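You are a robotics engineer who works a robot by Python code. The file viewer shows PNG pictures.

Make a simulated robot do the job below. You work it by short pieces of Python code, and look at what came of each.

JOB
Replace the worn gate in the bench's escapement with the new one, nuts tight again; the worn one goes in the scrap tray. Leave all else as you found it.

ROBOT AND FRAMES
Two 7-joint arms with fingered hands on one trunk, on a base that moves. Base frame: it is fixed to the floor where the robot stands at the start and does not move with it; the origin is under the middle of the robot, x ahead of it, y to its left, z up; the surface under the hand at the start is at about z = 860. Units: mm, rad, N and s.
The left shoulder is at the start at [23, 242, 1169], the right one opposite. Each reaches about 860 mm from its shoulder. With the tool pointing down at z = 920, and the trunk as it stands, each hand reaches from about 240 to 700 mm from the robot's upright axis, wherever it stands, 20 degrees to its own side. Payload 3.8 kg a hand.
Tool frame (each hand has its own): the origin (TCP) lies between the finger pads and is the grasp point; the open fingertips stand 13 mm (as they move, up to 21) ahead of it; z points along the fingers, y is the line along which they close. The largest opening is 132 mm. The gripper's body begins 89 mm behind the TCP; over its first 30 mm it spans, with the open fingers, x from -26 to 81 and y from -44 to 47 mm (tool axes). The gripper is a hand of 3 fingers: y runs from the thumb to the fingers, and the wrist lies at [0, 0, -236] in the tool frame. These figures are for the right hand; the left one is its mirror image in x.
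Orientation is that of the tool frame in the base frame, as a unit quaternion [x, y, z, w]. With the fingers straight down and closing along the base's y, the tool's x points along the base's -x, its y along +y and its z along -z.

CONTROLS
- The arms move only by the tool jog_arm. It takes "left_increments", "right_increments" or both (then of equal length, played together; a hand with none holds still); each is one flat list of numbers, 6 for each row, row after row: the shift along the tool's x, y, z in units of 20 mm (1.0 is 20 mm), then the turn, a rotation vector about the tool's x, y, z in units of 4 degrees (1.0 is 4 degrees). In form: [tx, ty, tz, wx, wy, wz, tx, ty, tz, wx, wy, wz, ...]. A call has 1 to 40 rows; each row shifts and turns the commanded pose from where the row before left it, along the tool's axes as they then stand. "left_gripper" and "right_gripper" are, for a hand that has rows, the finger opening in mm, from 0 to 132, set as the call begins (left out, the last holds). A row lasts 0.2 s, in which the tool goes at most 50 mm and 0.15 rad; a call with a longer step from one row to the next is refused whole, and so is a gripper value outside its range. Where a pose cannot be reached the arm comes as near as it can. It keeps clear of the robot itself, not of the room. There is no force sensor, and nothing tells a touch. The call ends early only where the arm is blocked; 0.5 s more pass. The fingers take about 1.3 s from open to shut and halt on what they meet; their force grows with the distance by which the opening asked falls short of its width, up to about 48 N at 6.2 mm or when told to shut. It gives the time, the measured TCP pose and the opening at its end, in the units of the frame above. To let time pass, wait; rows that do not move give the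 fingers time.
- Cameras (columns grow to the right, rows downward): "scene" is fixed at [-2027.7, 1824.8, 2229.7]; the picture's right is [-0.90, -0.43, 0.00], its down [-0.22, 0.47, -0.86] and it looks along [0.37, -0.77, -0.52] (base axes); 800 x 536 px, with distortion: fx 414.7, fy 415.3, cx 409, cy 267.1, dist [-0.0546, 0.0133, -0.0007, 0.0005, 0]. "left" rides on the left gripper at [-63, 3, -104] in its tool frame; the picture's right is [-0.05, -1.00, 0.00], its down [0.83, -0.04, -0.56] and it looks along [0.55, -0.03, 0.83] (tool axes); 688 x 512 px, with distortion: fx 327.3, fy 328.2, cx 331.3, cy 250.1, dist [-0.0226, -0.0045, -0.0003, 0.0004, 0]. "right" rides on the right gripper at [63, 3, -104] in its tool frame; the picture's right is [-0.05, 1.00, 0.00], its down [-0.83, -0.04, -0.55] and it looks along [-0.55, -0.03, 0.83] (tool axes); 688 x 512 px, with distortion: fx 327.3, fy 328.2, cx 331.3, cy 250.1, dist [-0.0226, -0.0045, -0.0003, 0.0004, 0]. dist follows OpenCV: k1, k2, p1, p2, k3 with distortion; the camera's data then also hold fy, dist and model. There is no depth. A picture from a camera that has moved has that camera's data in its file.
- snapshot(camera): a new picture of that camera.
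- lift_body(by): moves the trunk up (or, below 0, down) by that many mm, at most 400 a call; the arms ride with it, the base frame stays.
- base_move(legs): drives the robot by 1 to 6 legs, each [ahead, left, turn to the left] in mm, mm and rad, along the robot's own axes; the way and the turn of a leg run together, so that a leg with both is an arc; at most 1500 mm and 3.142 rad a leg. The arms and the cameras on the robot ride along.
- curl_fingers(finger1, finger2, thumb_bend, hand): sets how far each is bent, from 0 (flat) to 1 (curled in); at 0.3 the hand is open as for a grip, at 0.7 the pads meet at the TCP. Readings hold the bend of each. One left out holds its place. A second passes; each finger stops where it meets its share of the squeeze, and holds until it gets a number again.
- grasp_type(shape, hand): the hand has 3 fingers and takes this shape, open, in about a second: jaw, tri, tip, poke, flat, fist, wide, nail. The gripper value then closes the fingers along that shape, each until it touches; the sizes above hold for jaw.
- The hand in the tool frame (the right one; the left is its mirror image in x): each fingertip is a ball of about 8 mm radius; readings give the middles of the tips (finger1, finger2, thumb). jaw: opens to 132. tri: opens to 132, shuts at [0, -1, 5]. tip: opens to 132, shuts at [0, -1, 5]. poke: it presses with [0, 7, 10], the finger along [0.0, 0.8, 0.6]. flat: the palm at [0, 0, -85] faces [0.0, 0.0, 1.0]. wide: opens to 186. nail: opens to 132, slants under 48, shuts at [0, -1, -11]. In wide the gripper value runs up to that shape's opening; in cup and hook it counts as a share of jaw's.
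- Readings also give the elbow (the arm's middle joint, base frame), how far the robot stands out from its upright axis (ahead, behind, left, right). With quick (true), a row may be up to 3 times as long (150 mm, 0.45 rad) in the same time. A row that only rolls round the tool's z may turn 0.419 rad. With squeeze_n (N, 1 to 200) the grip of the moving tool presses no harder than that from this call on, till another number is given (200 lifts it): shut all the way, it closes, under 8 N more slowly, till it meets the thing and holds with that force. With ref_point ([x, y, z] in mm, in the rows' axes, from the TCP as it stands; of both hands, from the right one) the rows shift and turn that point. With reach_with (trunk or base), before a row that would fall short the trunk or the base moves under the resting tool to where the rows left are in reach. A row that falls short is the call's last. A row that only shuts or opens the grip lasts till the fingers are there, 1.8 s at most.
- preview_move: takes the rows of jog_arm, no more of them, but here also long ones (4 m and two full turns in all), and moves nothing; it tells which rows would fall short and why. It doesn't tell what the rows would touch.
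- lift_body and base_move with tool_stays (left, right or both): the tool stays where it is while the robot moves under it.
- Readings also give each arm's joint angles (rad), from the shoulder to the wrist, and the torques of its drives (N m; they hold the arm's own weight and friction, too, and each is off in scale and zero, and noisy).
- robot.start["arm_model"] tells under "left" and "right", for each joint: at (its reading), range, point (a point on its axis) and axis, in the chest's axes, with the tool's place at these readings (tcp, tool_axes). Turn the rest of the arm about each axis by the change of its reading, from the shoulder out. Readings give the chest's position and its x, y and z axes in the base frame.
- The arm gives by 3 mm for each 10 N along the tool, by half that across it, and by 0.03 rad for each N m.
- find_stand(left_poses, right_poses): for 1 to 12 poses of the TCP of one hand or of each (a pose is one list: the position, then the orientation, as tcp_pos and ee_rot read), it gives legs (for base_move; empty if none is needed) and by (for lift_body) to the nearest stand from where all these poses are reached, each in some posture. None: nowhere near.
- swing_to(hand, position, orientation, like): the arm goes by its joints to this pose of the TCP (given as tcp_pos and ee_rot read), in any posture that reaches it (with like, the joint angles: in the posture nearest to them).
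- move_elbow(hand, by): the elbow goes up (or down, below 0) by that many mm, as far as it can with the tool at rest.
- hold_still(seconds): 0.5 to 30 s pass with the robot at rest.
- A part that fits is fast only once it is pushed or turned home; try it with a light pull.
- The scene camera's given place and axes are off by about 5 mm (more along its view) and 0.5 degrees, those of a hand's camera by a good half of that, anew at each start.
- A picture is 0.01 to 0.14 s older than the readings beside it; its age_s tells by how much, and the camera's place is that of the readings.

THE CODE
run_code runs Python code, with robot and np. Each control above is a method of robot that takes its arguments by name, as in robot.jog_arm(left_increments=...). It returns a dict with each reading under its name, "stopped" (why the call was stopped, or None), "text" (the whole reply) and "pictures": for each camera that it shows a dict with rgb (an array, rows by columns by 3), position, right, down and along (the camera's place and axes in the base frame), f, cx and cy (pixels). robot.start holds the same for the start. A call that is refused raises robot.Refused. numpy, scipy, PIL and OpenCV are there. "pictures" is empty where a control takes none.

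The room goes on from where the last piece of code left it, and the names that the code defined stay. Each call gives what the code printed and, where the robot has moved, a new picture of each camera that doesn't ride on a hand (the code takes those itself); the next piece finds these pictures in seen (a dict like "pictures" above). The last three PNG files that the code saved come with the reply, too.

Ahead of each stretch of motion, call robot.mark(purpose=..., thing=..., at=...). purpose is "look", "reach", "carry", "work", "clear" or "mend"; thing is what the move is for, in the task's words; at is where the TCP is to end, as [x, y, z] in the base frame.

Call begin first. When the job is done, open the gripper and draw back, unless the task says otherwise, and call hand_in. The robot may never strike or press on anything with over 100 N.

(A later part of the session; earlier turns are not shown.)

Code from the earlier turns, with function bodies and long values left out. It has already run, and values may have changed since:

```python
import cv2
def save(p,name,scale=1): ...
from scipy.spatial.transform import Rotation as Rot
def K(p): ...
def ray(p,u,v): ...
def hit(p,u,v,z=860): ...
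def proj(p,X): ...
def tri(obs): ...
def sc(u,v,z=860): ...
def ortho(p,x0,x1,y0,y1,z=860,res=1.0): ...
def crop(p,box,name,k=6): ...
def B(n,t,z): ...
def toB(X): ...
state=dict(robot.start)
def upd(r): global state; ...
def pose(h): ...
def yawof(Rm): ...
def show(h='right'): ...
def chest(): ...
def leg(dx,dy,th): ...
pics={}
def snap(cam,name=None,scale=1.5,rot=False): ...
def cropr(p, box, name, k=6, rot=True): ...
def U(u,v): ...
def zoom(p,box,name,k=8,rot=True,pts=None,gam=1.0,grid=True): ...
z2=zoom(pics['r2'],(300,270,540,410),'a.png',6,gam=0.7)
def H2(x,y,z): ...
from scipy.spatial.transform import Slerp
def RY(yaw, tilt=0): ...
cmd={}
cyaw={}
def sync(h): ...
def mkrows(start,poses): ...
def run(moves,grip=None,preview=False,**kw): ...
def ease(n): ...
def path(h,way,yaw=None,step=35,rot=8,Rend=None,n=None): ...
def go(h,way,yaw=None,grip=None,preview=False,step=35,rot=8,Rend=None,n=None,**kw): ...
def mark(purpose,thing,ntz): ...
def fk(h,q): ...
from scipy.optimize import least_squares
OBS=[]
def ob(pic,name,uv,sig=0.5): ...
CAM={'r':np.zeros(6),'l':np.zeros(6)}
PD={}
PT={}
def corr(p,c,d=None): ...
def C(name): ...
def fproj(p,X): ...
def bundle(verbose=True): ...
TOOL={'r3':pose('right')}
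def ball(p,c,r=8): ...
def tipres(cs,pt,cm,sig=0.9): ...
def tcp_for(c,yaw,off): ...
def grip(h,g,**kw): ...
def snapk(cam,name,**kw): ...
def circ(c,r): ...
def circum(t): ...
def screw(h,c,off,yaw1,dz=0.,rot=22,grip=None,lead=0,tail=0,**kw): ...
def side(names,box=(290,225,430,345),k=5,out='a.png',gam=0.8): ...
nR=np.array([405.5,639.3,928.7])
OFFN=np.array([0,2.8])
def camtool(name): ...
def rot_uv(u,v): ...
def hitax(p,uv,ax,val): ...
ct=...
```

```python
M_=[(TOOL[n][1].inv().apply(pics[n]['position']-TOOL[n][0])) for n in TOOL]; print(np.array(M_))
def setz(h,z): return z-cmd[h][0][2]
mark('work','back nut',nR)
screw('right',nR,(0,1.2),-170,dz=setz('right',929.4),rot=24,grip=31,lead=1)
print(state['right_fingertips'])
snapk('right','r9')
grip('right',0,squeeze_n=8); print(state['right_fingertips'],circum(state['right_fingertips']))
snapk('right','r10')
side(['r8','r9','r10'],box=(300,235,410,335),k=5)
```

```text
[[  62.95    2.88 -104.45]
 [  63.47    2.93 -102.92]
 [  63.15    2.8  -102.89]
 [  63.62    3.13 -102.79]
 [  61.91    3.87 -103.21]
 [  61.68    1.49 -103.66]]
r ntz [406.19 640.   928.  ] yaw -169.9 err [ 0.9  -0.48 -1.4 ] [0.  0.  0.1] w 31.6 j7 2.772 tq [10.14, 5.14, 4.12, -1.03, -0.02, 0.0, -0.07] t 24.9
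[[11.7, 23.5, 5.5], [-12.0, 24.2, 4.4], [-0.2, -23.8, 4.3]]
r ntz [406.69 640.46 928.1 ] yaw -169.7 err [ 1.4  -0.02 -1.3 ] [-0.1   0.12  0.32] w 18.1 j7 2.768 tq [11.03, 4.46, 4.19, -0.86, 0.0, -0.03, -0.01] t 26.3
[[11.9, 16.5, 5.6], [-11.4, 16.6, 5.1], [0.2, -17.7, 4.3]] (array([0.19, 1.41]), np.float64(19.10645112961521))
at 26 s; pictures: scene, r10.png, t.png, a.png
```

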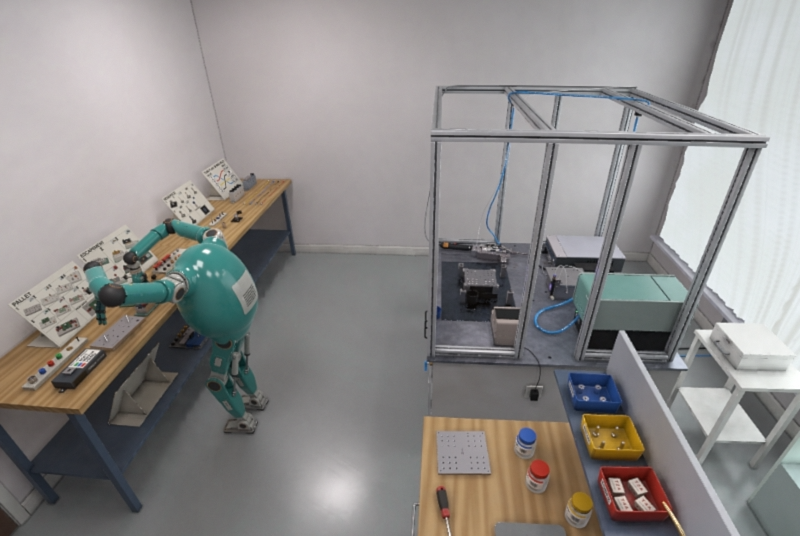

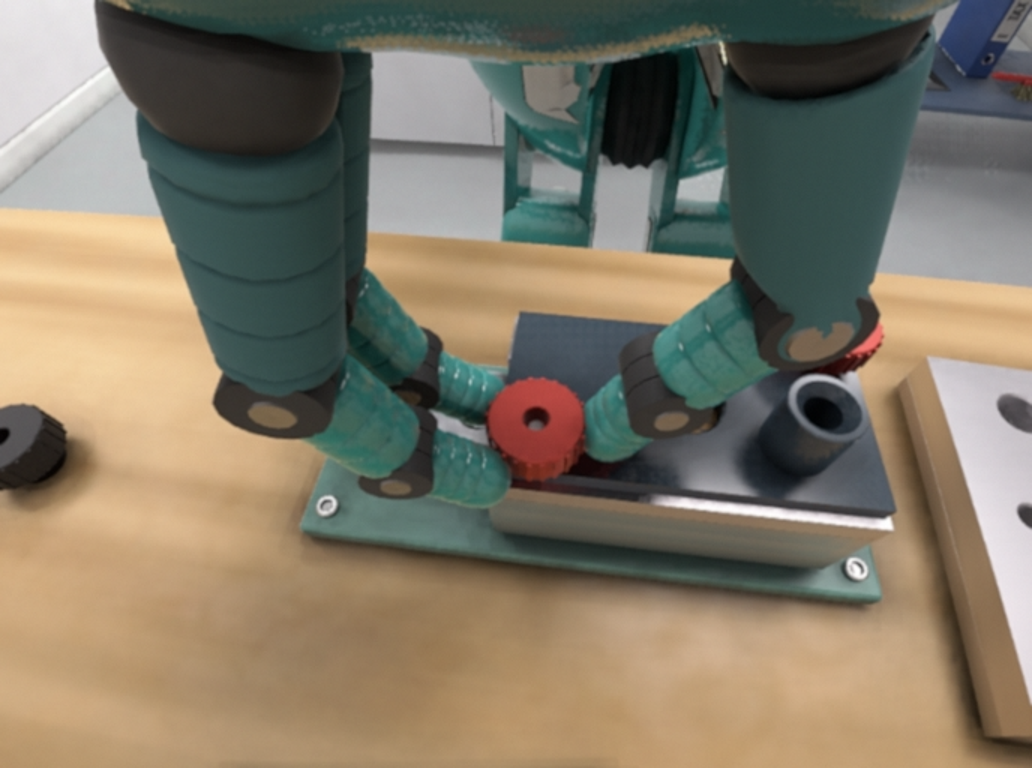

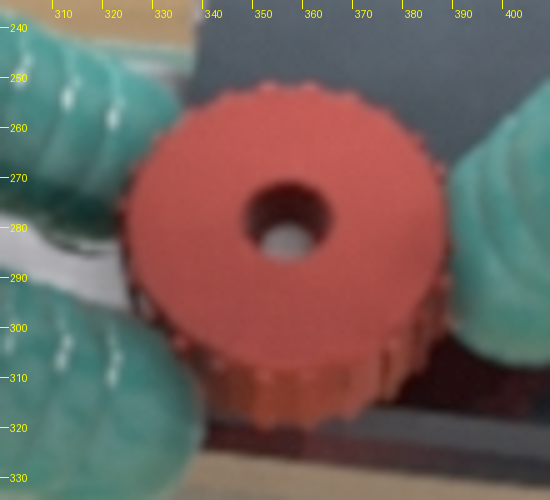

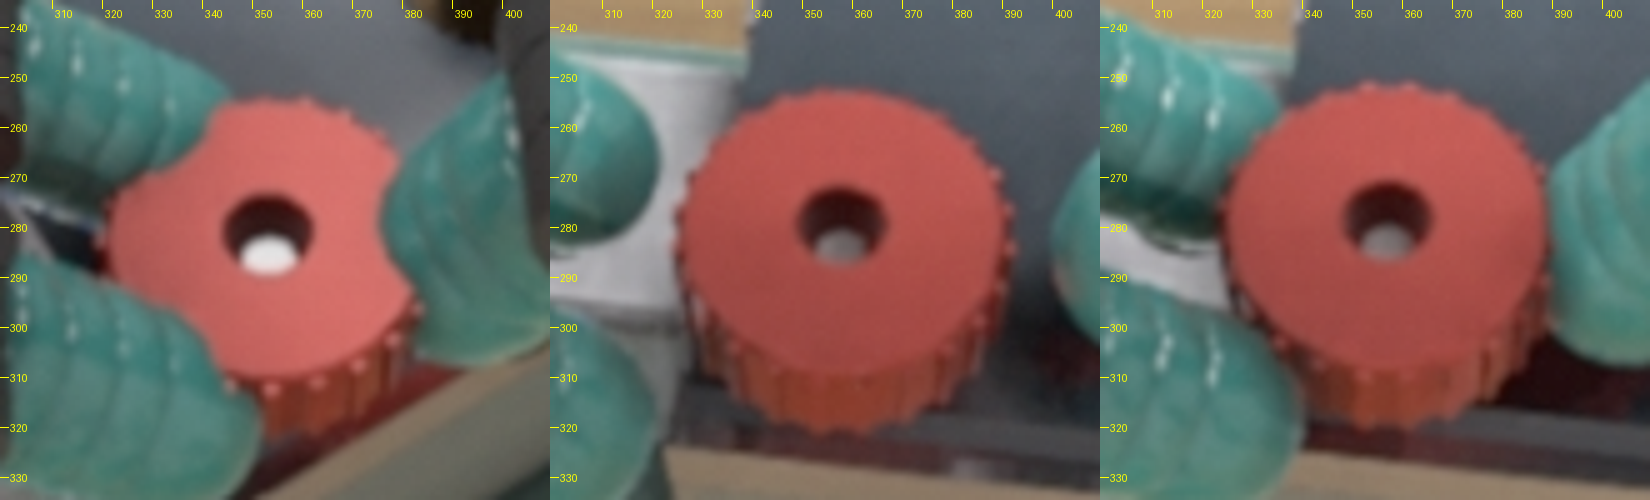

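```python
OFFN=np.array([0,1.6])
def stroke(h,c,off,yaw1,z1,pull=0.,rot=22,grip=None,lead=0,**kw):
    y0=cyaw[h]; z0=cmd[h][0][2]; n=1
    while np.diff(np.r_[0,ease(n)]).max()*abs(yaw1-y0)>rot: n+=1
    ps=[cmd[h]]*lead
    for i,u in enumerate(ease(n)):
        z=z0+u*(z1-z0)+pull*np.clip((i+1-(n-3))/3,0,1) if n>=3 else z0+u*(z1+pull-z0)
        y=y0+u*(yaw1-y0); ps.append((B(*tcp_for((c[0],c[1],z),y,off)),RY(y)))
    r=run({h:ps},None if grip is None else {h:grip},**({'quick':True} if rot>8.4 else {}),**kw); cyaw[h]=yaw1; return r
stroke('right',nR,OFFN,150,930.3,pull=2.5)
print(state['right_fingertips'],circum(state['right_fingertips']))
snapk('right','r11')
side(['r8','r10','r11'],box=(300,235,410,335),k=5)
```

```text
r ntz [407.11 640.72 930.6 ] yaw 150.4 err [ 0.81  0.04 -2.2 ] [-0.31 -0.11  0.42] w 17.5 j7 -2.813 tq [11.67, 3.87, 5.54, 0.33, 0.29, 0.15, -0.08] t 30.1
[[11.9, 16.5, 5.6], [-12.5, 16.2, 5.7], [0.2, -17.7, 4.3]] (array([-0.12,  1.51]), np.float64(19.212572303461336))
at 30 s; pictures: scene, r11.png, t.png, a.png
```

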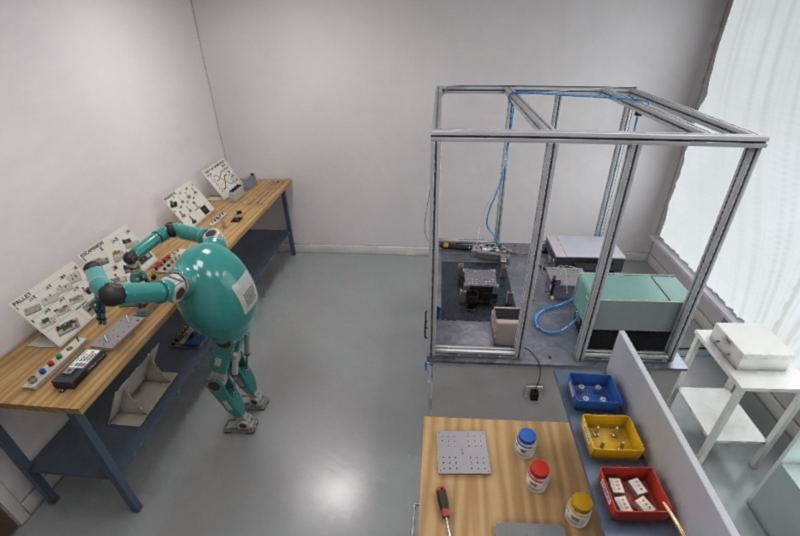

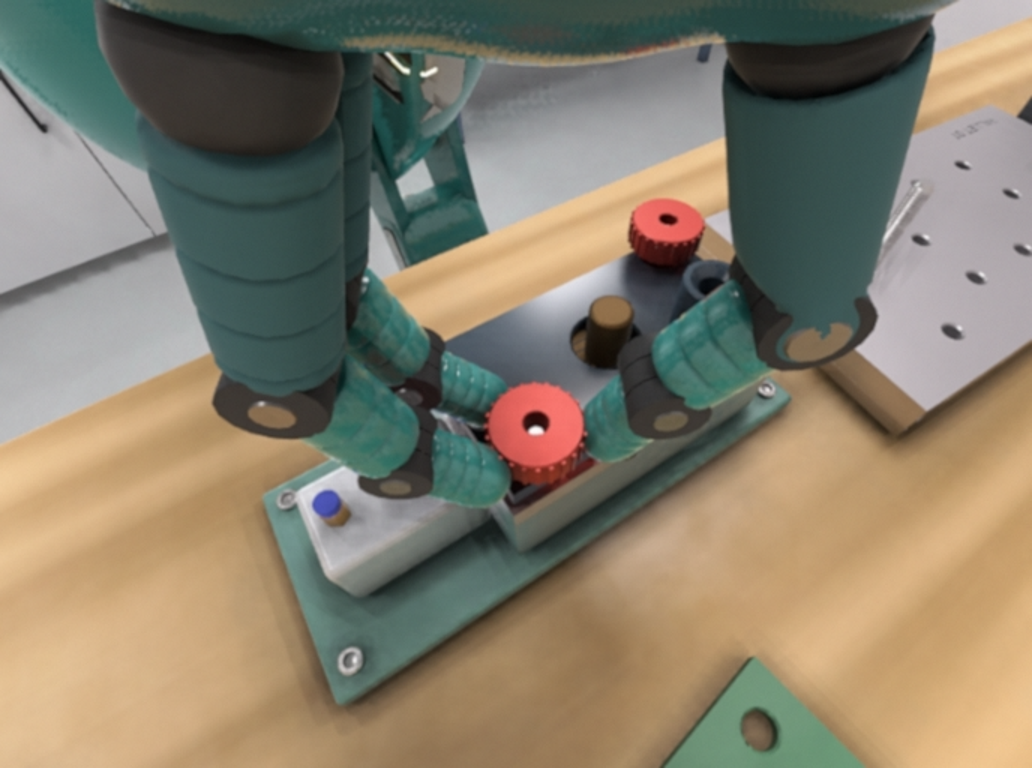

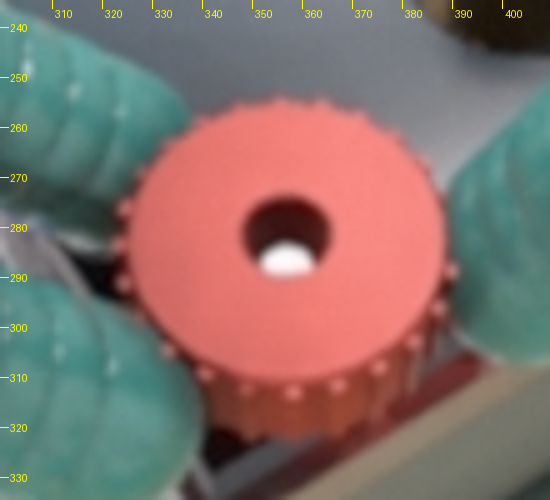

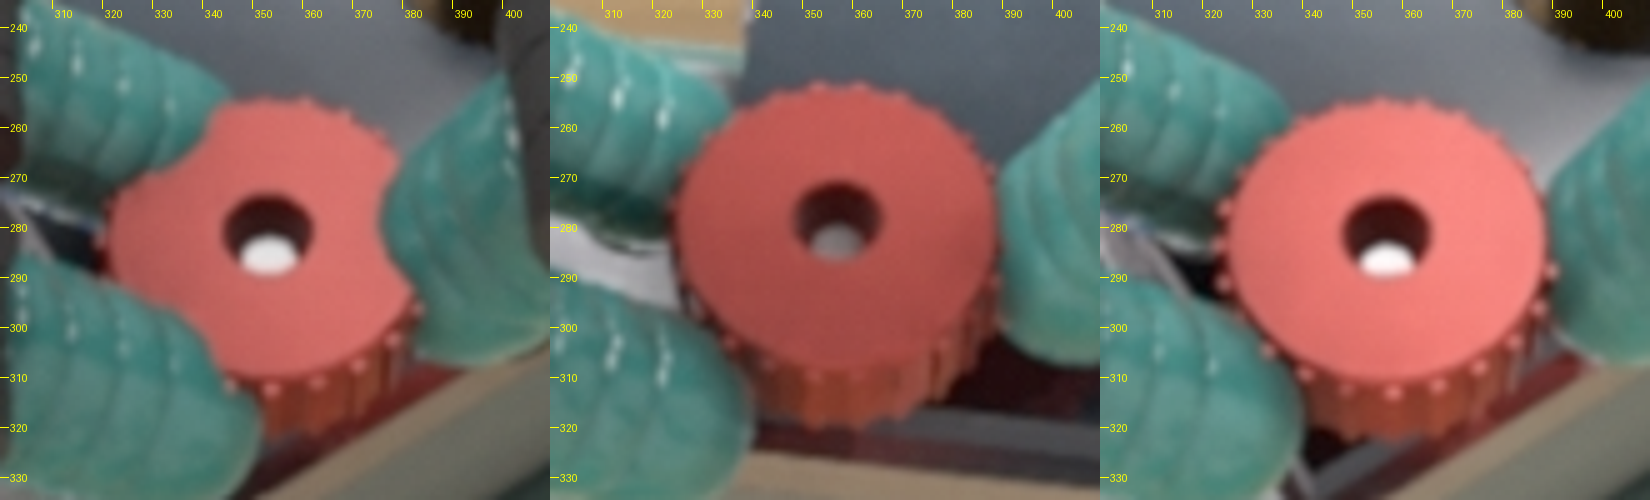

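```python
from scipy import ndimage as ndi
def holeinfo(name,guess=(357,280)):
    im=pics[name]['rgb'][::-1,::-1].astype(float); k=8; x0,y0=guess[0]-18,guess[1]-18
    sub=cv2.resize(im[y0:y0+36,x0:x0+36],None,fx=k,fy=k,interpolation=cv2.INTER_CUBIC)
    red=sub[...,0]-0.5*(sub[...,1]+sub[...,2]); ref=np.median(red)
    m=red<0.62*ref; lab,n=ndi.label(m); 
    best=min(range(1,n+1),key=lambda i:(np.hypot(*(np.array(ndi.center_of_mass(lab==i))-18*k)) if (lab==i).sum()>60*k*k else 1e9)); m=ndi.binary_fill_holes(lab==best)
    cy,cx=ndi.center_of_mass(m); g=sub[...,1]; inner=ndi.binary_erosion(m,iterations=k)
    lo,hi=np.percentile(g[inner],10),g[inner].max(); st=inner&(g>(lo+hi)/2)
    top=np.nonzero(st.sum(1)>k)[0].min() if st.any() else np.nan
    return np.round([x0+(cx+.5)/k-.5,y0+(cy+.5)/k-.5,(top-cy)/k,hi-lo],2)
for n in ['r4','r5','r7','r8','r9','r10','r11']: print(n,holeinfo(n))
def cycle(c,ya,yb,zg,rise,pull,name,sq=8,opn=31,offo=(0,1.2)):
    screw('right',c,offo,ya,dz=setz('right',zg),rot=24,grip=opn,lead=1)
    grip('right',0,squeeze_n=sq); pics[name+'a']=robot.snapshot(camera='right')['pictures']['right']
    stroke('right',c,OFFN,yb,zg+rise,pull=pull)
    pics[name]=robot.snapshot(camera='right')['pictures']['right']; TOOL[name]=pose('right')
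    print(name,holeinfo(name+'a'),holeinfo(name))
cycle(nR,-170,150,930.3,0.9,2.5,'r12')
side(['r11','r12a','r12'],box=(300,235,410,335),k=5)
```

```text
r4 [358.44 279.78  -0.1   95.69]
r5 [361.07 281.1   -0.28 100.55]
r7 [355.21 279.36   0.58  53.41]
r8 [353.02 281.42   0.77 211.72]
r9 [357.79 279.84   1.22  88.24]
r10 [356.92 278.97   1.1   90.37]
r11 [356.82 281.94   1.75 241.78]
r ntz [405.38 641.81 931.1 ] yaw -169.8 err [0.09 1.33 0.8 ] [0.01 0.11 0.21] w 29.3 j7 2.768 tq [10.37, 4.81, 4.19, -0.91, -0.01, -0.05, -0.06] t 34.6
r ntz [405.5  641.55 930.9 ] yaw -169.8 err [0.21 1.07 0.6 ] [0.02 0.23 0.21] w 18.1 j7 2.763 tq [11.62, 3.92, 4.95, -0.92, 0.15, 0.32, 0.06] t 36.3
r ntz [406.74 640.87 931.7 ] yaw 150.4 err [ 0.44  0.18 -2.  ] [-0.05  0.15  0.42] w 18.1 j7 -2.819 tq [12.65, 5.29, 5.35, -1.02, -0.23, 0.03, -0.08] t 40.1
r12 [356.33 280.92   2.02  72.49] [356.26 281.26   3.05 105.45]
at 40 s; pictures: scene, t.png, a.png
```

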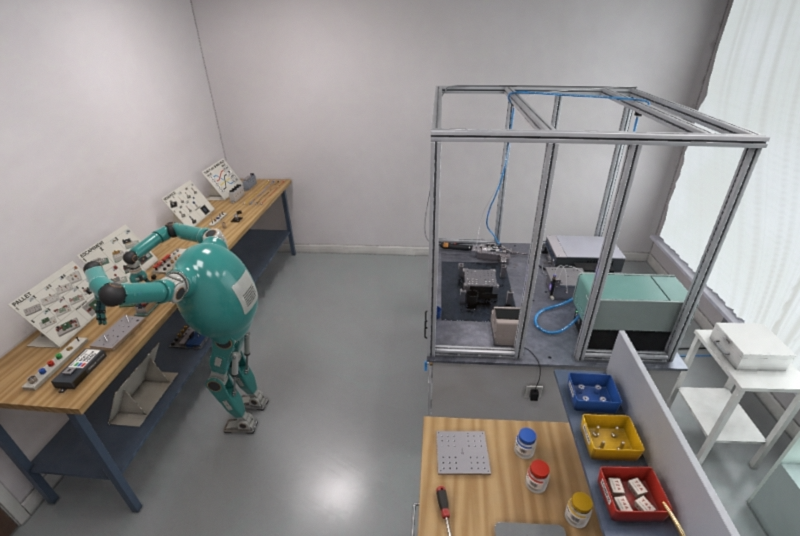

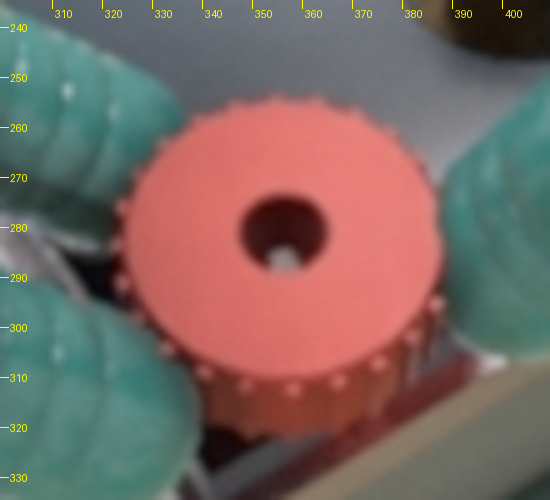

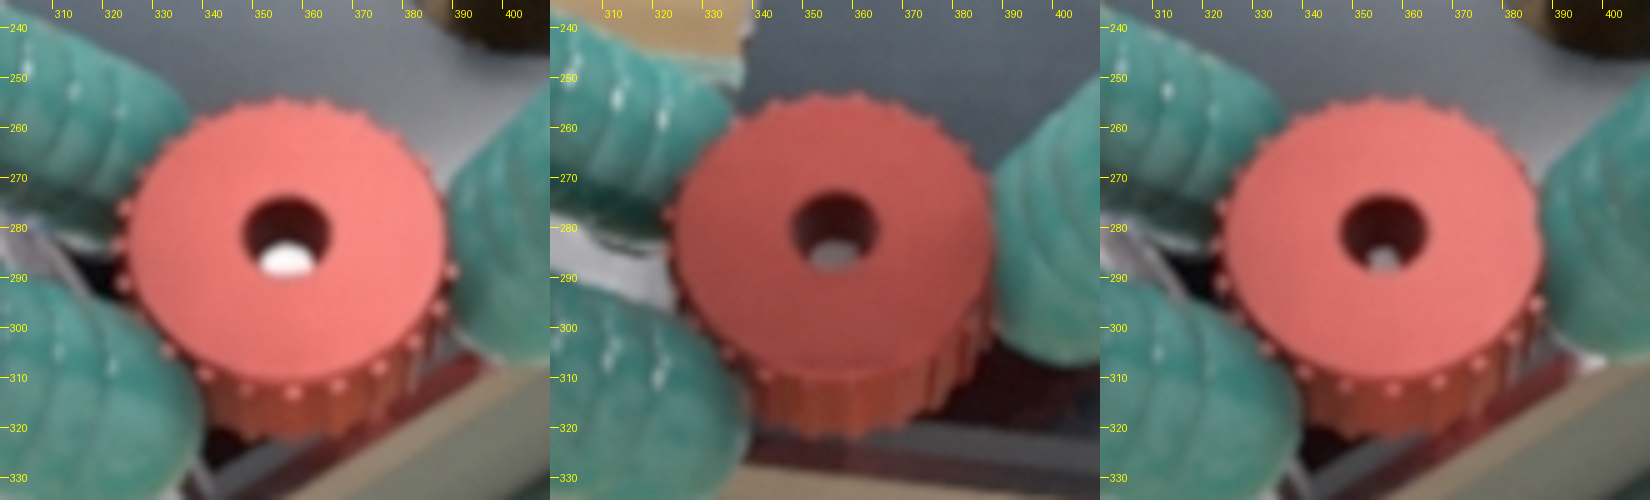

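```python
cycle(nR,-170,150,930.9,1.0,2.7,'r13')
side(['r12','r13a','r13'],box=(300,235,410,335),k=5)
```

```text
r ntz [405.38 640.1  931.4 ] yaw -169.9 err [ 0.08 -0.38  0.5 ] [0.  0.  0.1] w 31.0 j7 2.77 tq [10.22, 5.43, 4.01, -0.58, -0.04, -0.02, -0.04] t 45.2
r ntz [406.42 640.03 929.4 ] yaw -169.9 err [ 1.13 -0.46 -1.5 ] [0.  0.  0.1] w 18.6 j7 2.768 tq [10.2, 4.93, 4.01, -0.64, 0.08, 0.02, -0.01] t 46.6
r ntz [408.01 640.28 933.9 ] yaw 150.4 err [ 1.71 -0.41 -0.7 ] [-0.31  0.15  0.42] w 17.6 j7 -2.817 tq [11.69, 3.89, 5.38, 0.69, 0.35, 0.1, -0.07] t 50.4
r13 [357.33 277.92  -0.48  23.56] [356.67 280.47   0.97  17.19]
at 50 s; pictures: scene, t.png, a.png
```

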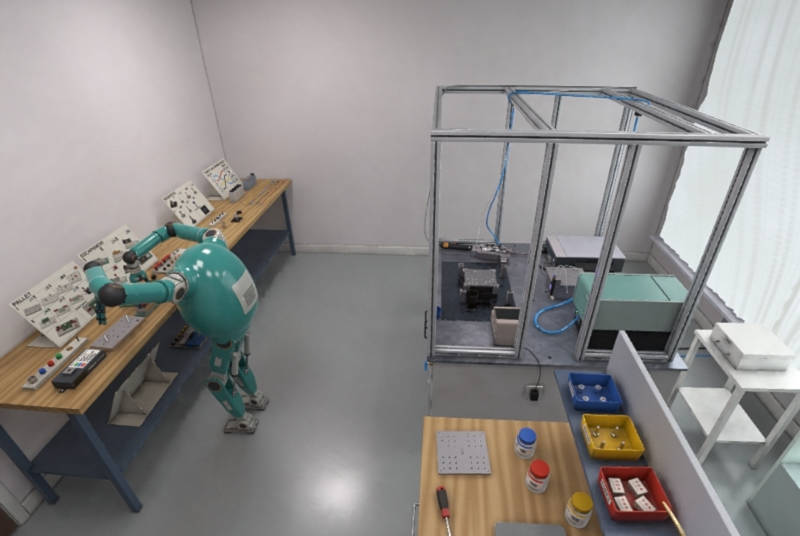

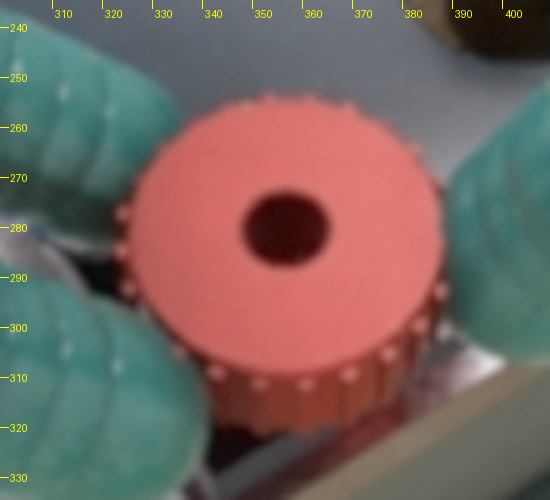

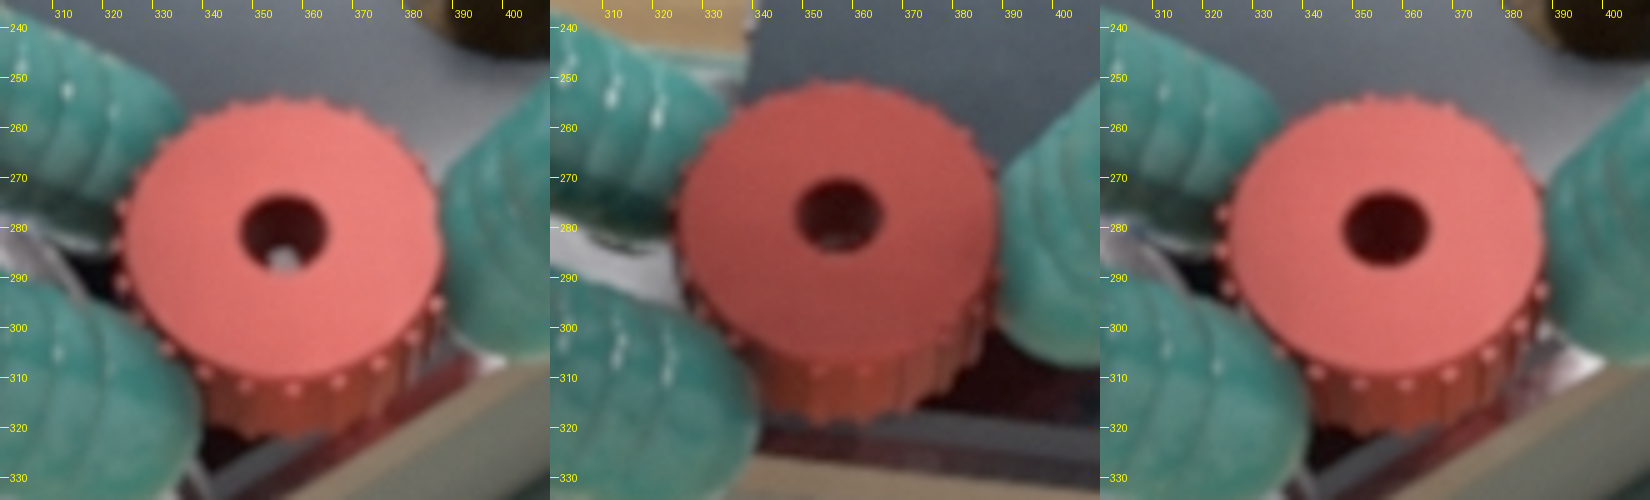

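```python
z8=zoom(pics['r8'],(160,120,540,480),'a.png',3,gam=0.8)
z7=zoom(pics['r7'],(30,270,560,500),'b.png',3,gam=0.8)
z4=zoom(pics['r4'],(190,190,610,410),'c.png',3,gam=0.8)
```

```text
at 50 s; pictures: a.png, b.png, c.png
```

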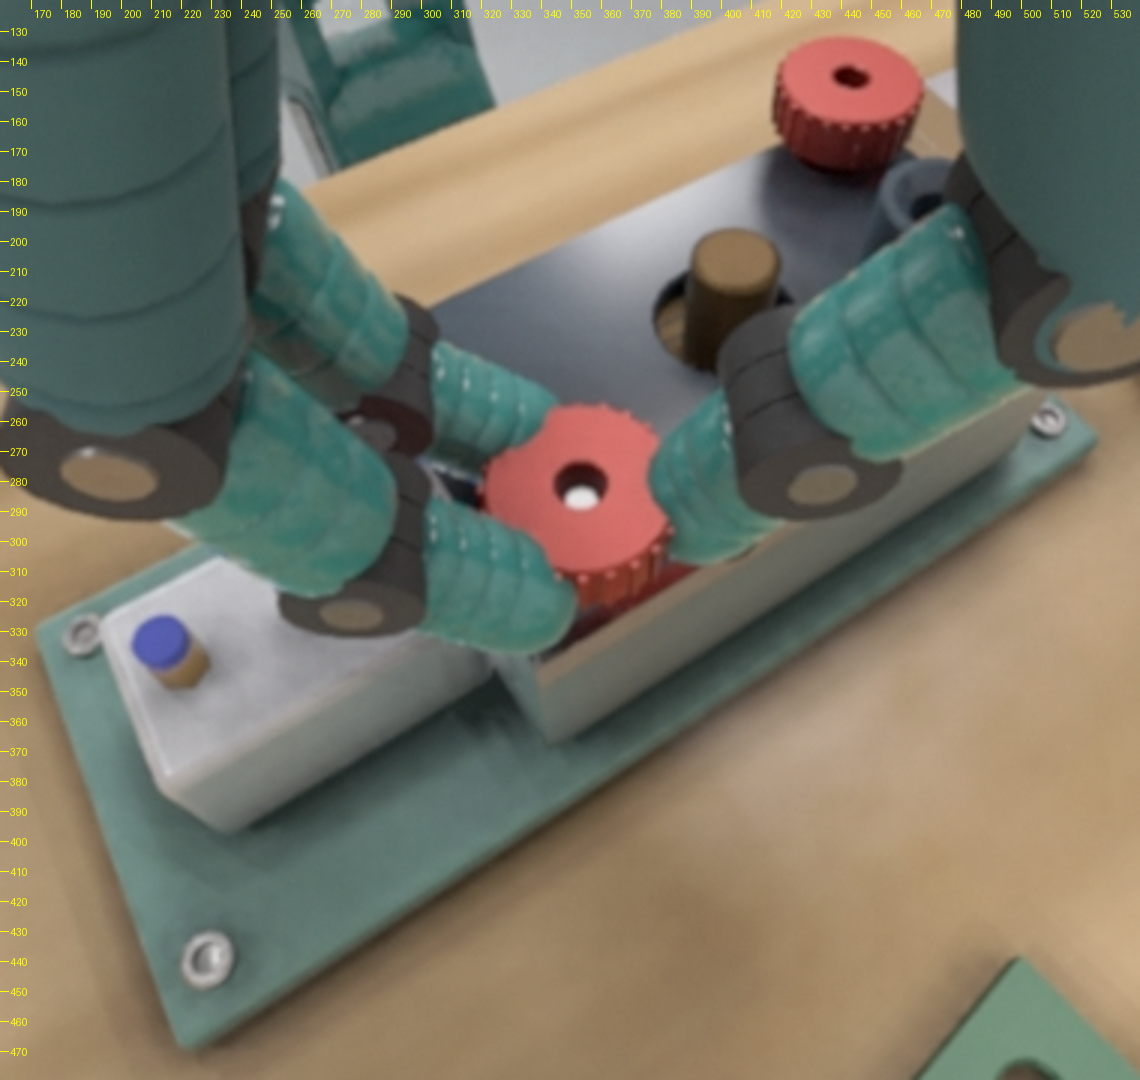

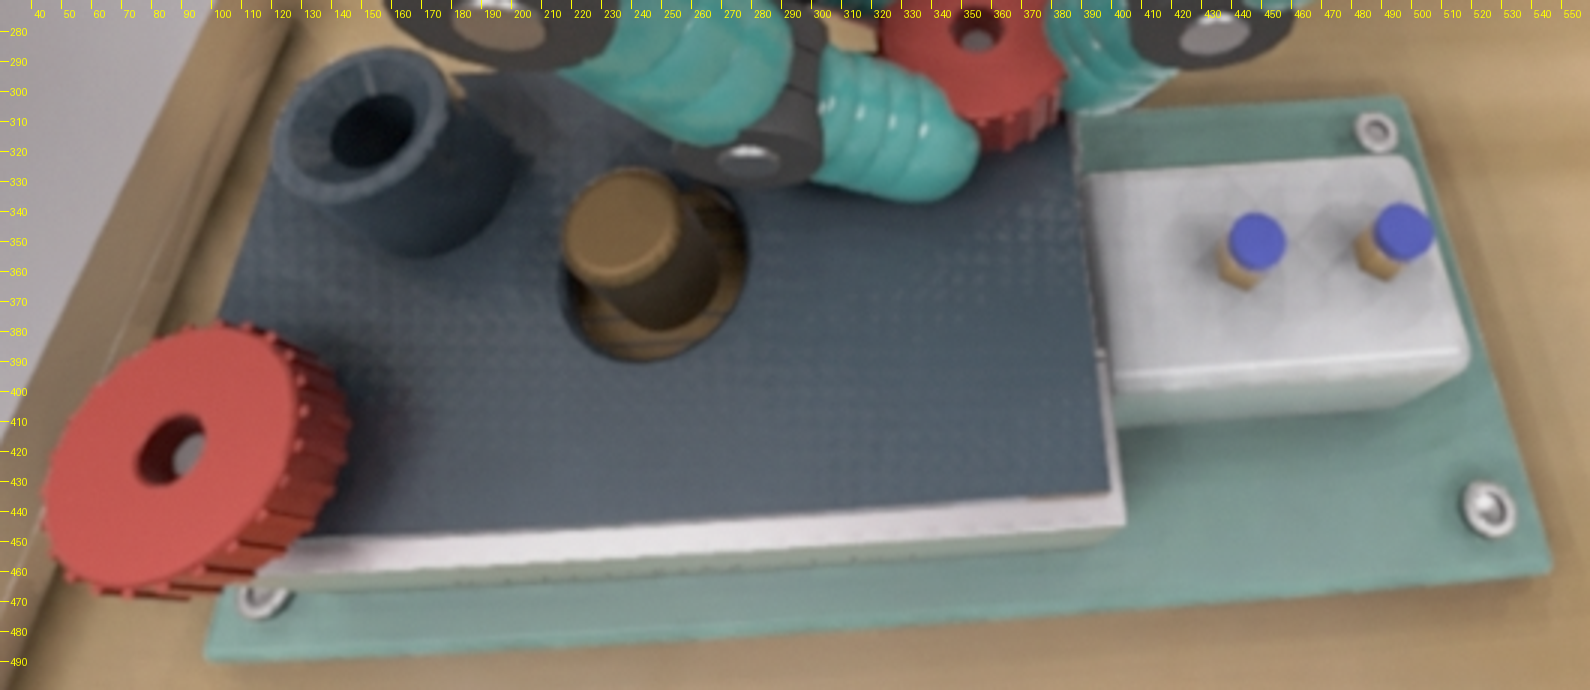

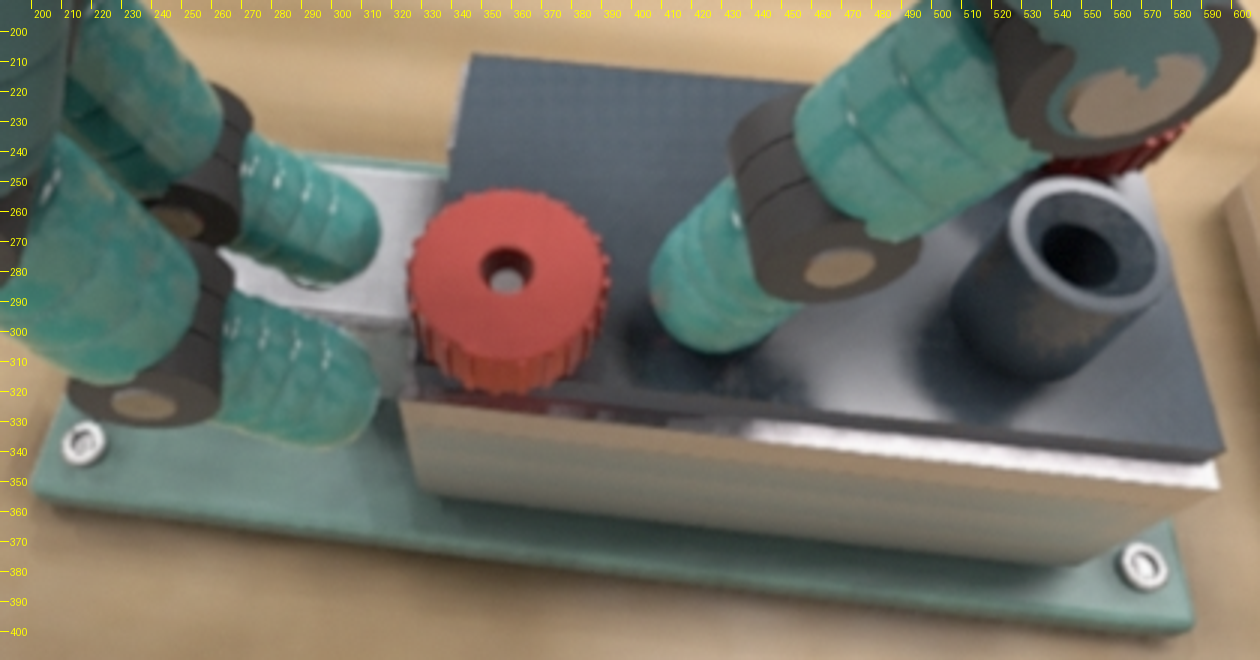

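```python
for n,q in dict(nutL=(851,77),post=(735,257),blue2=(161,642),scrBR=(208,959),scrFR=(83,635),scrBL=(1048,418),grnFR=(1019,957)).items(): ob('r8',n,z8(*q),1 if n=='grnFR' else .5)
for n,q in dict(nutL=(171,451),post=(622,223),blue=(1257,240),blue2=(1403,231),scrBR=(1376,131),scrFR=(1490,508),boss=(361,124),covFR=(1108,492),houFR=(1125,524)).items(): ob('r7',n,z7(*q),.7)
for n,q in dict(boss=(1085,244),scrBR=(83,442),scrBL=(1143,566),covFR=(471,54),covBL=(1225,450)).items(): ob('r4',n,z4(*q),.7)
ob('r4','nutR',rot_uv(358.44,279.78),.4); ob('r2','blue2',z2(1253,325))
bundle()
def track(a,b,uv,half=11,search=10,pred=None):
    A_=cv2.cvtColor(pics[a]['rgb'],cv2.COLOR_RGB2LAB).astype(np.float32); B_=cv2.cvtColor(pics[b]['rgb'],cv2.COLOR_RGB2LAB).astype(np.float32)
    uv=np.array(uv,float); pr=uv if pred is None else np.array(pred,float); k=4
    def patch(I,c,h):
        M=np.array([[1/k,0,c[0]-h],[0,1/k,c[1]-h]]); return cv2.warpAffine(I,M,(2*h*k+1,2*h*k+1),flags=cv2.INTER_CUBIC|cv2.WARP_INVERSE_MAP,borderMode=cv2.BORDER_REPLICATE)
    r=cv2.matchTemplate(patch(B_,pr,half+search),patch(A_,uv,half),cv2.TM_CCOEFF_NORMED); _,mx,_,loc=cv2.minMaxLoc(r)
    return pr+np.array(loc)/k-search,mx
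def locate(name,obs):
    """pose correction of a picture from known points"""
    X=np.array([PT[n] for n,_ in obs]); uv=np.array([q for _,q in obs])
    f=lambda d: np.r_[((fproj(corr(pics[name],CAM[name[0]],d),X)-uv)/.4).ravel(),d/[.8,.8,.8,.15,.15,.15]]
    sol=least_squares(f,np.zeros(6),loss='soft_l1',f_scale=2); PD[name]=sol.x; return np.abs(sol.fun[:-6]).max()*.4
def follow(ref,name,half=11,search=10):
    obs=[]
    for o in OBS:
        if o[0]==ref and o[1] in PT:
            pred=o[2]+fproj(corr(pics[name],CAM[name[0]]),PT[o[1]])[0]-fproj(C(ref),PT[o[1]])[0]
            q,m=track(ref,name,o[2],half,search,pred)
            if m>0.75: obs.append((o[1],q))
    return len(obs),round(locate(name,obs),2)
def onaxis(name,uv,c):
    """height at which the ray passes the vertical through c, and the miss"""
    p=C(name); d=toB(ray(p,*uv)); o=toB(p['position']); s_=((np.array(c[:2])-o[:2])@d[:2])/(d[:2]@d[:2]); X=o+s_*d; return X
for n in ['r8','r11','r12','r13']:
    if n!='r8': print(follow('r8',n),end=' ')
    hi=holeinfo(n); print(n,toB(C(n)['position']),onaxis(n,rot_uv(*hi[:2]),toB(PT['nutR'])))
```

```text
cam [ 2.01  1.67 -4.24 -0.29  0.25  0.06] +- [0.36 0.5  0.94 0.15 0.12 0.14] left [ 0.  0. -0.  0. -0.  0.] cost 584.3496409886945 88
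baseFR [345.47 555.34 864.69] +- [0.75 0.74 1.66] maxres 0.5
blk [411.55 436.61 882.7 ] +- [1.18 0.93 1.83] maxres 0.4
blue [384.56 602.75 908.6 ] +- [0.36 0.35 0.99] maxres 0.4
blue2 [384.97 582.48 908.1 ] +- [0.4  0.39 0.97] maxres 0.4
boss [395.71 711.21 932.6 ] +- [0.42 0.41 0.93] maxres 0.5
covBL [412.58 735.14 913.47] +- [0.68 0.62 1.23] maxres 0.6
covFR [355.32 626.65 913.46] +- [0.37 0.35 1.01] maxres 0.9
grnFR [466.3  634.11 921.89] +- [0.62 0.74 3.1 ] maxres 117.5
houFR [352.66 624.34 907.29] +- [0.41 0.39 1.3 ] maxres 1.4
nutL [361.52 722.87 929.18] +- [0.47 0.45 0.94] maxres 0.5
nutR [406.57 638.98 929.73] +- [0.36 0.32 0.94] maxres 0.6
palH1 [394.75 803.93 881.6 ] +- [0.79 0.94 1.51] maxres 0.6
post [383.93 680.66 927.72] +- [0.37 0.34 0.91] maxres 0.6
scrBL [414.86 746.87 870.22] +- [0.54 0.57 1.18] maxres 0.1
scrBR [415.87 564.86 870.99] +- [0.41 0.41 1.07] maxres 0.3
scrFR [353.96 564.26 870.59] +- [0.43 0.42 1.03] maxres 0.6
r8 [ 460.74  605.04 1037.12] [406.16 638.31 929.56]
(7, np.float64(50.22)) r11 [ 459.49  603.13 1037.8 ] [405.97 638.06 929.51]
(7, np.float64(50.21)) r12 [ 460.02  602.71 1038.58] [406.01 638.13 930.65]
(7, np.float64(50.77)) r13 [ 460.39  602.89 1040.5 ] [406.06 638.19 931.97]
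at 50 s; pictures: none, as the robot has not moved
```

```python
OBS[:]=[o for o in OBS if not(o[0]=='r8' and o[1]=='grnFR')]; del PT['grnFR']
bundle()
for n in ['r8','r11','r12','r13']:
    if n!='r8': print(follow('r8',n),end=' ')
    hi=holeinfo(n); print(n,toB(C(n)['position']),onaxis(n,rot_uv(*hi[:2]),toB(PT['nutR'])))
for n in ['r5','r9','r10','r12a','r13a']:
    print(follow('r4',n),end=' ')
    hi=holeinfo(n); print(n,toB(C(n)['position']),onaxis(n,rot_uv(*hi[:2]),toB(PT['nutR'])))
```

```text
cam [ 1.86  2.17 -3.73 -0.06  0.28  0.1 ] +- [0.36 0.48 0.94 0.14 0.11 0.14] left [-0.  0. -0.  0. -0.  0.] cost 29.696936524108544 86
baseFR [345.08 555.43 864.09] +- [0.75 0.73 1.66] maxres 0.5
blk [411.22 436.53 881.64] +- [1.17 0.92 1.82] maxres 0.3
blue [384.39 602.74 908.09] +- [0.36 0.34 0.99] maxres 0.4
blue2 [384.72 582.76 907.79] +- [0.4  0.38 0.97] maxres 0.3
boss [395.63 711.14 932.31] +- [0.43 0.41 0.93] maxres 0.5
covBL [412.49 735.14 913.09] +- [0.68 0.62 1.23] maxres 0.4
covFR [355.22 626.69 912.93] +- [0.37 0.35 1.01] maxres 0.8
grnFR [498.85 561.74 862.  ] +- [0.92 0.81 1.86] maxres 0.5
houFR [352.52 624.42 906.84] +- [0.41 0.38 1.29] maxres 1.3
nutL [361.52 722.87 928.91] +- [0.47 0.44 0.94] maxres 0.5
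nutR [406.37 638.94 929.28] +- [0.36 0.32 0.94] maxres 0.8
palH1 [394.86 804.21 881.02] +- [0.81 0.94 1.52] maxres 0.8
post [383.85 680.67 927.51] +- [0.37 0.33 0.91] maxres 0.3
scrBL [414.85 747.03 869.62] +- [0.54 0.56 1.17] maxres 0.1
scrBR [415.67 564.84 870.09] +- [0.41 0.4  1.06] maxres 0.4
scrFR [353.65 564.31 869.92] +- [0.43 0.41 1.03] maxres 0.6
r8 [ 460.18  606.07 1037.26] [406.2  638.66 929.88]
(6, np.float64(0.37)) r11 [ 458.66  605.81 1038.65] [406.29 638.83 930.88]
(6, np.float64(0.38)) r12 [ 459.48  605.21 1039.22] [406.34 638.89 931.74]
(6, np.float64(0.39)) r13 [ 459.75  604.96 1040.95] [406.28 638.8  932.9 ]
(6, np.float64(0.56)) r5 [ 469.5   645.13 1036.95] [406.36 639.05 928.97]
(6, np.float64(0.44)) r9 [ 468.69  646.89 1036.3 ] [406.36 639.02 929.74]
(6, np.float64(0.52)) r10 [ 469.39  647.26 1036.2 ] [406.36 638.96 929.6 ]
(6, np.float64(0.81)) r12a [ 469.25  647.53 1037.22] [406.37 638.95 930.38]
(6, np.float64(1.46)) r13a [ 470.15  647.11 1038.2 ] [406.35 639.04 931.28]
at 50 s; pictures: none, as the robot has not moved
```

```python
def nutz(n,ref,c):
    f=follow(ref,n); hi=holeinfo(n); X=onaxis(n,rot_uv(*hi[:2]),c); print(n,f,'cam',toB(C(n)['position']),'nut',X); return X[2]
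cycle(nR,-170,150,932.0,1.0,3.0,'r14')
nutz('r14a','r4',toB(PT['nutR'])); nutz('r14','r8',toB(PT['nutR']))
side(['r13','r14a','r14'],box=(300,235,410,335),k=5)
```

```text
r ntz [405.24 640.58 932.6 ] yaw -170.0 err [-0.05  0.1   0.6 ] [ 0.01  0.11 -0.01] w 29.8 j7 2.768 tq [10.62, 5.32, 4.07, -0.43, -0.07, -0.06, -0.06] t 54.9
r ntz [405.88 640.87 931.6 ] yaw -169.8 err [ 0.59  0.39 -0.4 ] [0.14 0.22 0.21] w 17.3 j7 2.765 tq [10.63, 4.22, 4.34, -0.85, -0.07, 0.16, -0.01] t 56.1
r ntz [405.51 638.76 937.3 ] yaw 150.3 err [-0.79 -1.92  1.3 ] [-0.21  0.1   0.3 ] w 18.8 j7 -2.813 tq [10.22, 4.4, 4.15, -0.65, -0.08, -0.05, 0.06] t 59.9
r14 [356.84 280.17  -1.23  18.99] [357.74 279.18   6.38  10.68]
r14a (6, np.float64(2.44)) cam [ 469.93  647.37 1039.52] nut [406.36 638.99 932.04]
r14 (6, np.float64(0.42)) cam [ 459.15  604.97 1045.2 ] nut [406.26 638.77 938.94]
at 60 s; pictures: scene, t.png, a.png
```

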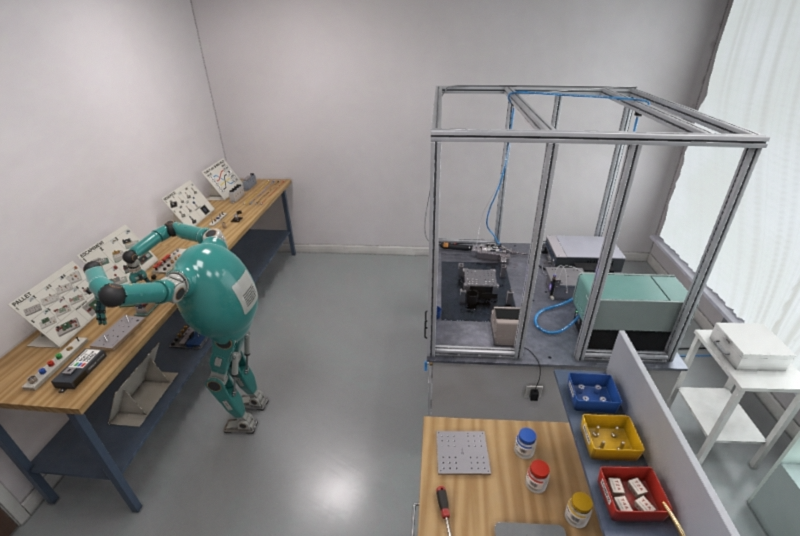

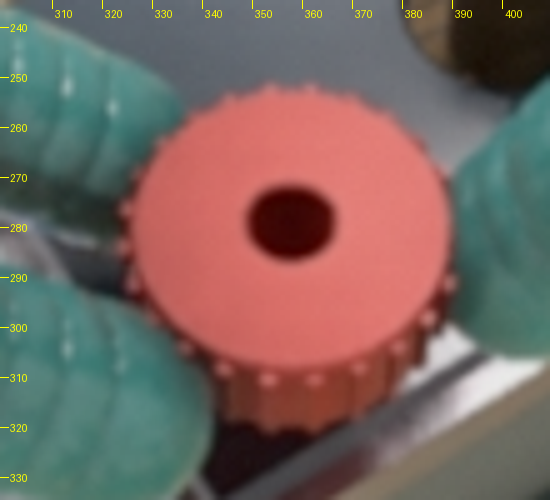

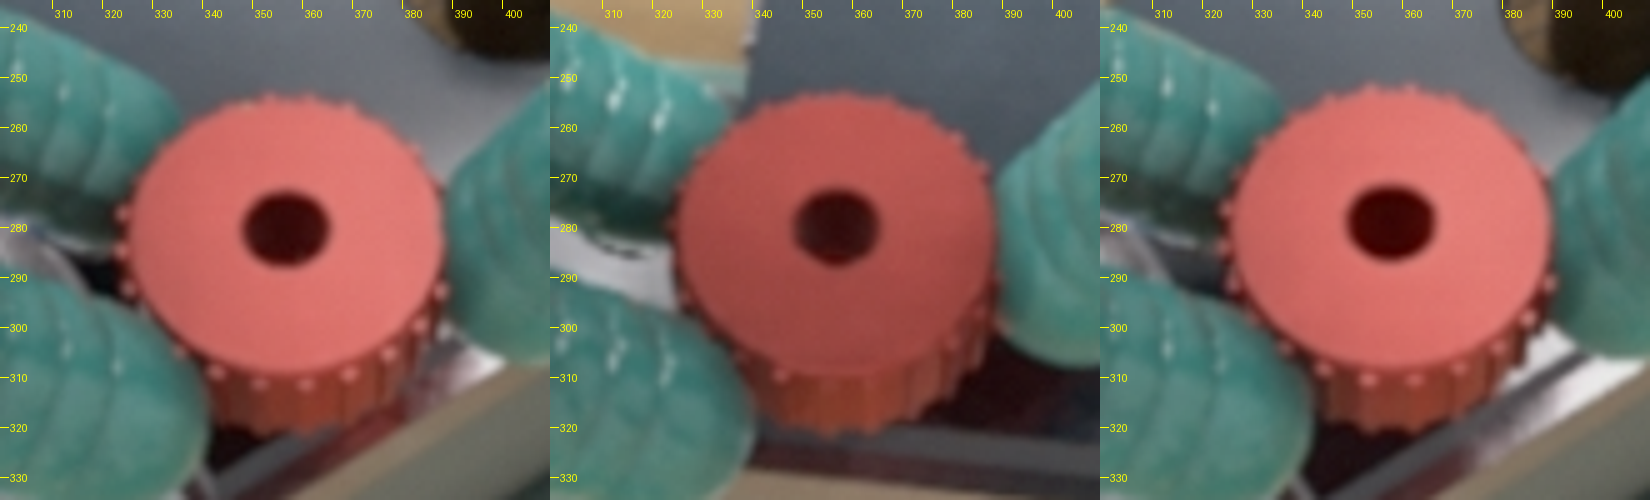

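```python
def legs(h,segs,grip=None,**kw):
    """several eased stretches joined in one call; segs: (way, yaw, step[, rot])"""
    c0,y0=cmd[h],cyaw[h]; ps=[]
    for sg in segs:
        p_,y=path(h,sg[0],sg[1],sg[2],sg[3] if len(sg)>3 else 8); ps+=p_; cmd[h]=p_[-1]; cyaw[h]=y
    cmd[h]=c0; yend=cyaw[h]; cyaw[h]=y0
    r=run({h:ps},None if grip is None else {h:grip},**kw)
    if not kw.get('preview'): cyaw[h]=yend
    return r
def arc(h,goal,yaw,up,down,zc,v=32,vslow=9,rot=8,grip=None,Rend=None,preview=False,ret=False,**kw):
    """straight up by `up`, a rounded way over height zc, straight down the last `down` mm; the turn runs on the way over"""
    p0=toB(cmd[h][0]); g=np.array(goal,float); a=p0+[0,0,up]; b=g+[0,0,down]
    c1=a.copy(); c2=b.copy(); c1[2]=max(a[2],zc); c2[2]=max(b[2],zc)
    u=np.linspace(0,1,201)[:,None]; mid=(1-u)**3*a+3*(1-u)**2*u*c1+3*(1-u)*u*u*c2+u**3*b
    P=np.vstack([p0+(a-p0)*np.linspace(0,1,21)[:-1,None],mid,b+(g-b)*np.linspace(0,1,21)[1:,None]])
    w=np.r_[np.zeros(20),(u[:,0]*0.6+0.4*(3*u[:,0]**2-2*u[:,0]**3)),np.ones(20)]
    y0=cyaw[h]; T0=RY(y0).inv()*cmd[h][1]; T1=Rot.identity() if Rend is None else RY(yaw).inv()*Rend
    ang=abs(yaw-y0)+np.degrees((T0.inv()*T1).magnitude())
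    ds=np.linalg.norm(np.diff(P,axis=0),axis=1); S=np.r_[0,np.cumsum(ds)]; sm=(S[1:]+S[:-1])/2
    vl=np.minimum(v,np.minimum(vslow+np.maximum(0,sm-up)*.5,vslow+np.maximum(0,S[-1]-sm-down)*.5))
    dt=np.maximum(ds/vl,np.diff(w)*ang/rot); Tm=np.r_[0,np.cumsum(dt+1e-9)]; n=int(np.ceil(Tm[-1])); ts=np.linspace(0,Tm[-1],n+1)[1:]
    sl=Slerp([0,1],Rot.concatenate([T0,T1])); ps=[]
    for t_ in ts:
        ww=float(np.clip(np.interp(t_,Tm,w),0,1)); ps.append((B(*[np.interp(t_,Tm,P[:,i]) for i in range(3)]),RY(y0+ww*(yaw-y0))*sl(ww)))
    if ret: return ps
    print('rows',n)
    r=run({h:ps},None if grip is None else {h:grip},preview,**kw)
    if not preview: cyaw[h]=yaw
    return r
spot2=np.array([450,515,876.0])
mark('carry','back nut',spot2)
arc('right',tcp_for(spot2,50,OFFN),50,up=14,down=16,zc=975,vslow=7)
snapk('right','r15')
print(holeinfo('r15'),state['right_fingertips'])
```

```text
rows 18
r ntz [451.51 513.76 876.1 ] yaw 50.1 err [ 0.28 -0.21  0.1 ] [-0.14  0.08  0.13] w 17.6 j7 -1.384 tq [10.23, 5.7, 4.03, 0.06, -0.05, 0.03, -0.02] t 63.9
[355.88 279.33  -3.27  13.68] [[12.1, 15.9, 4.2], [-12.1, 16.9, 6.9], [-0.4, -17.7, 3.8]]
at 64 s; pictures: scene, r15.png
```

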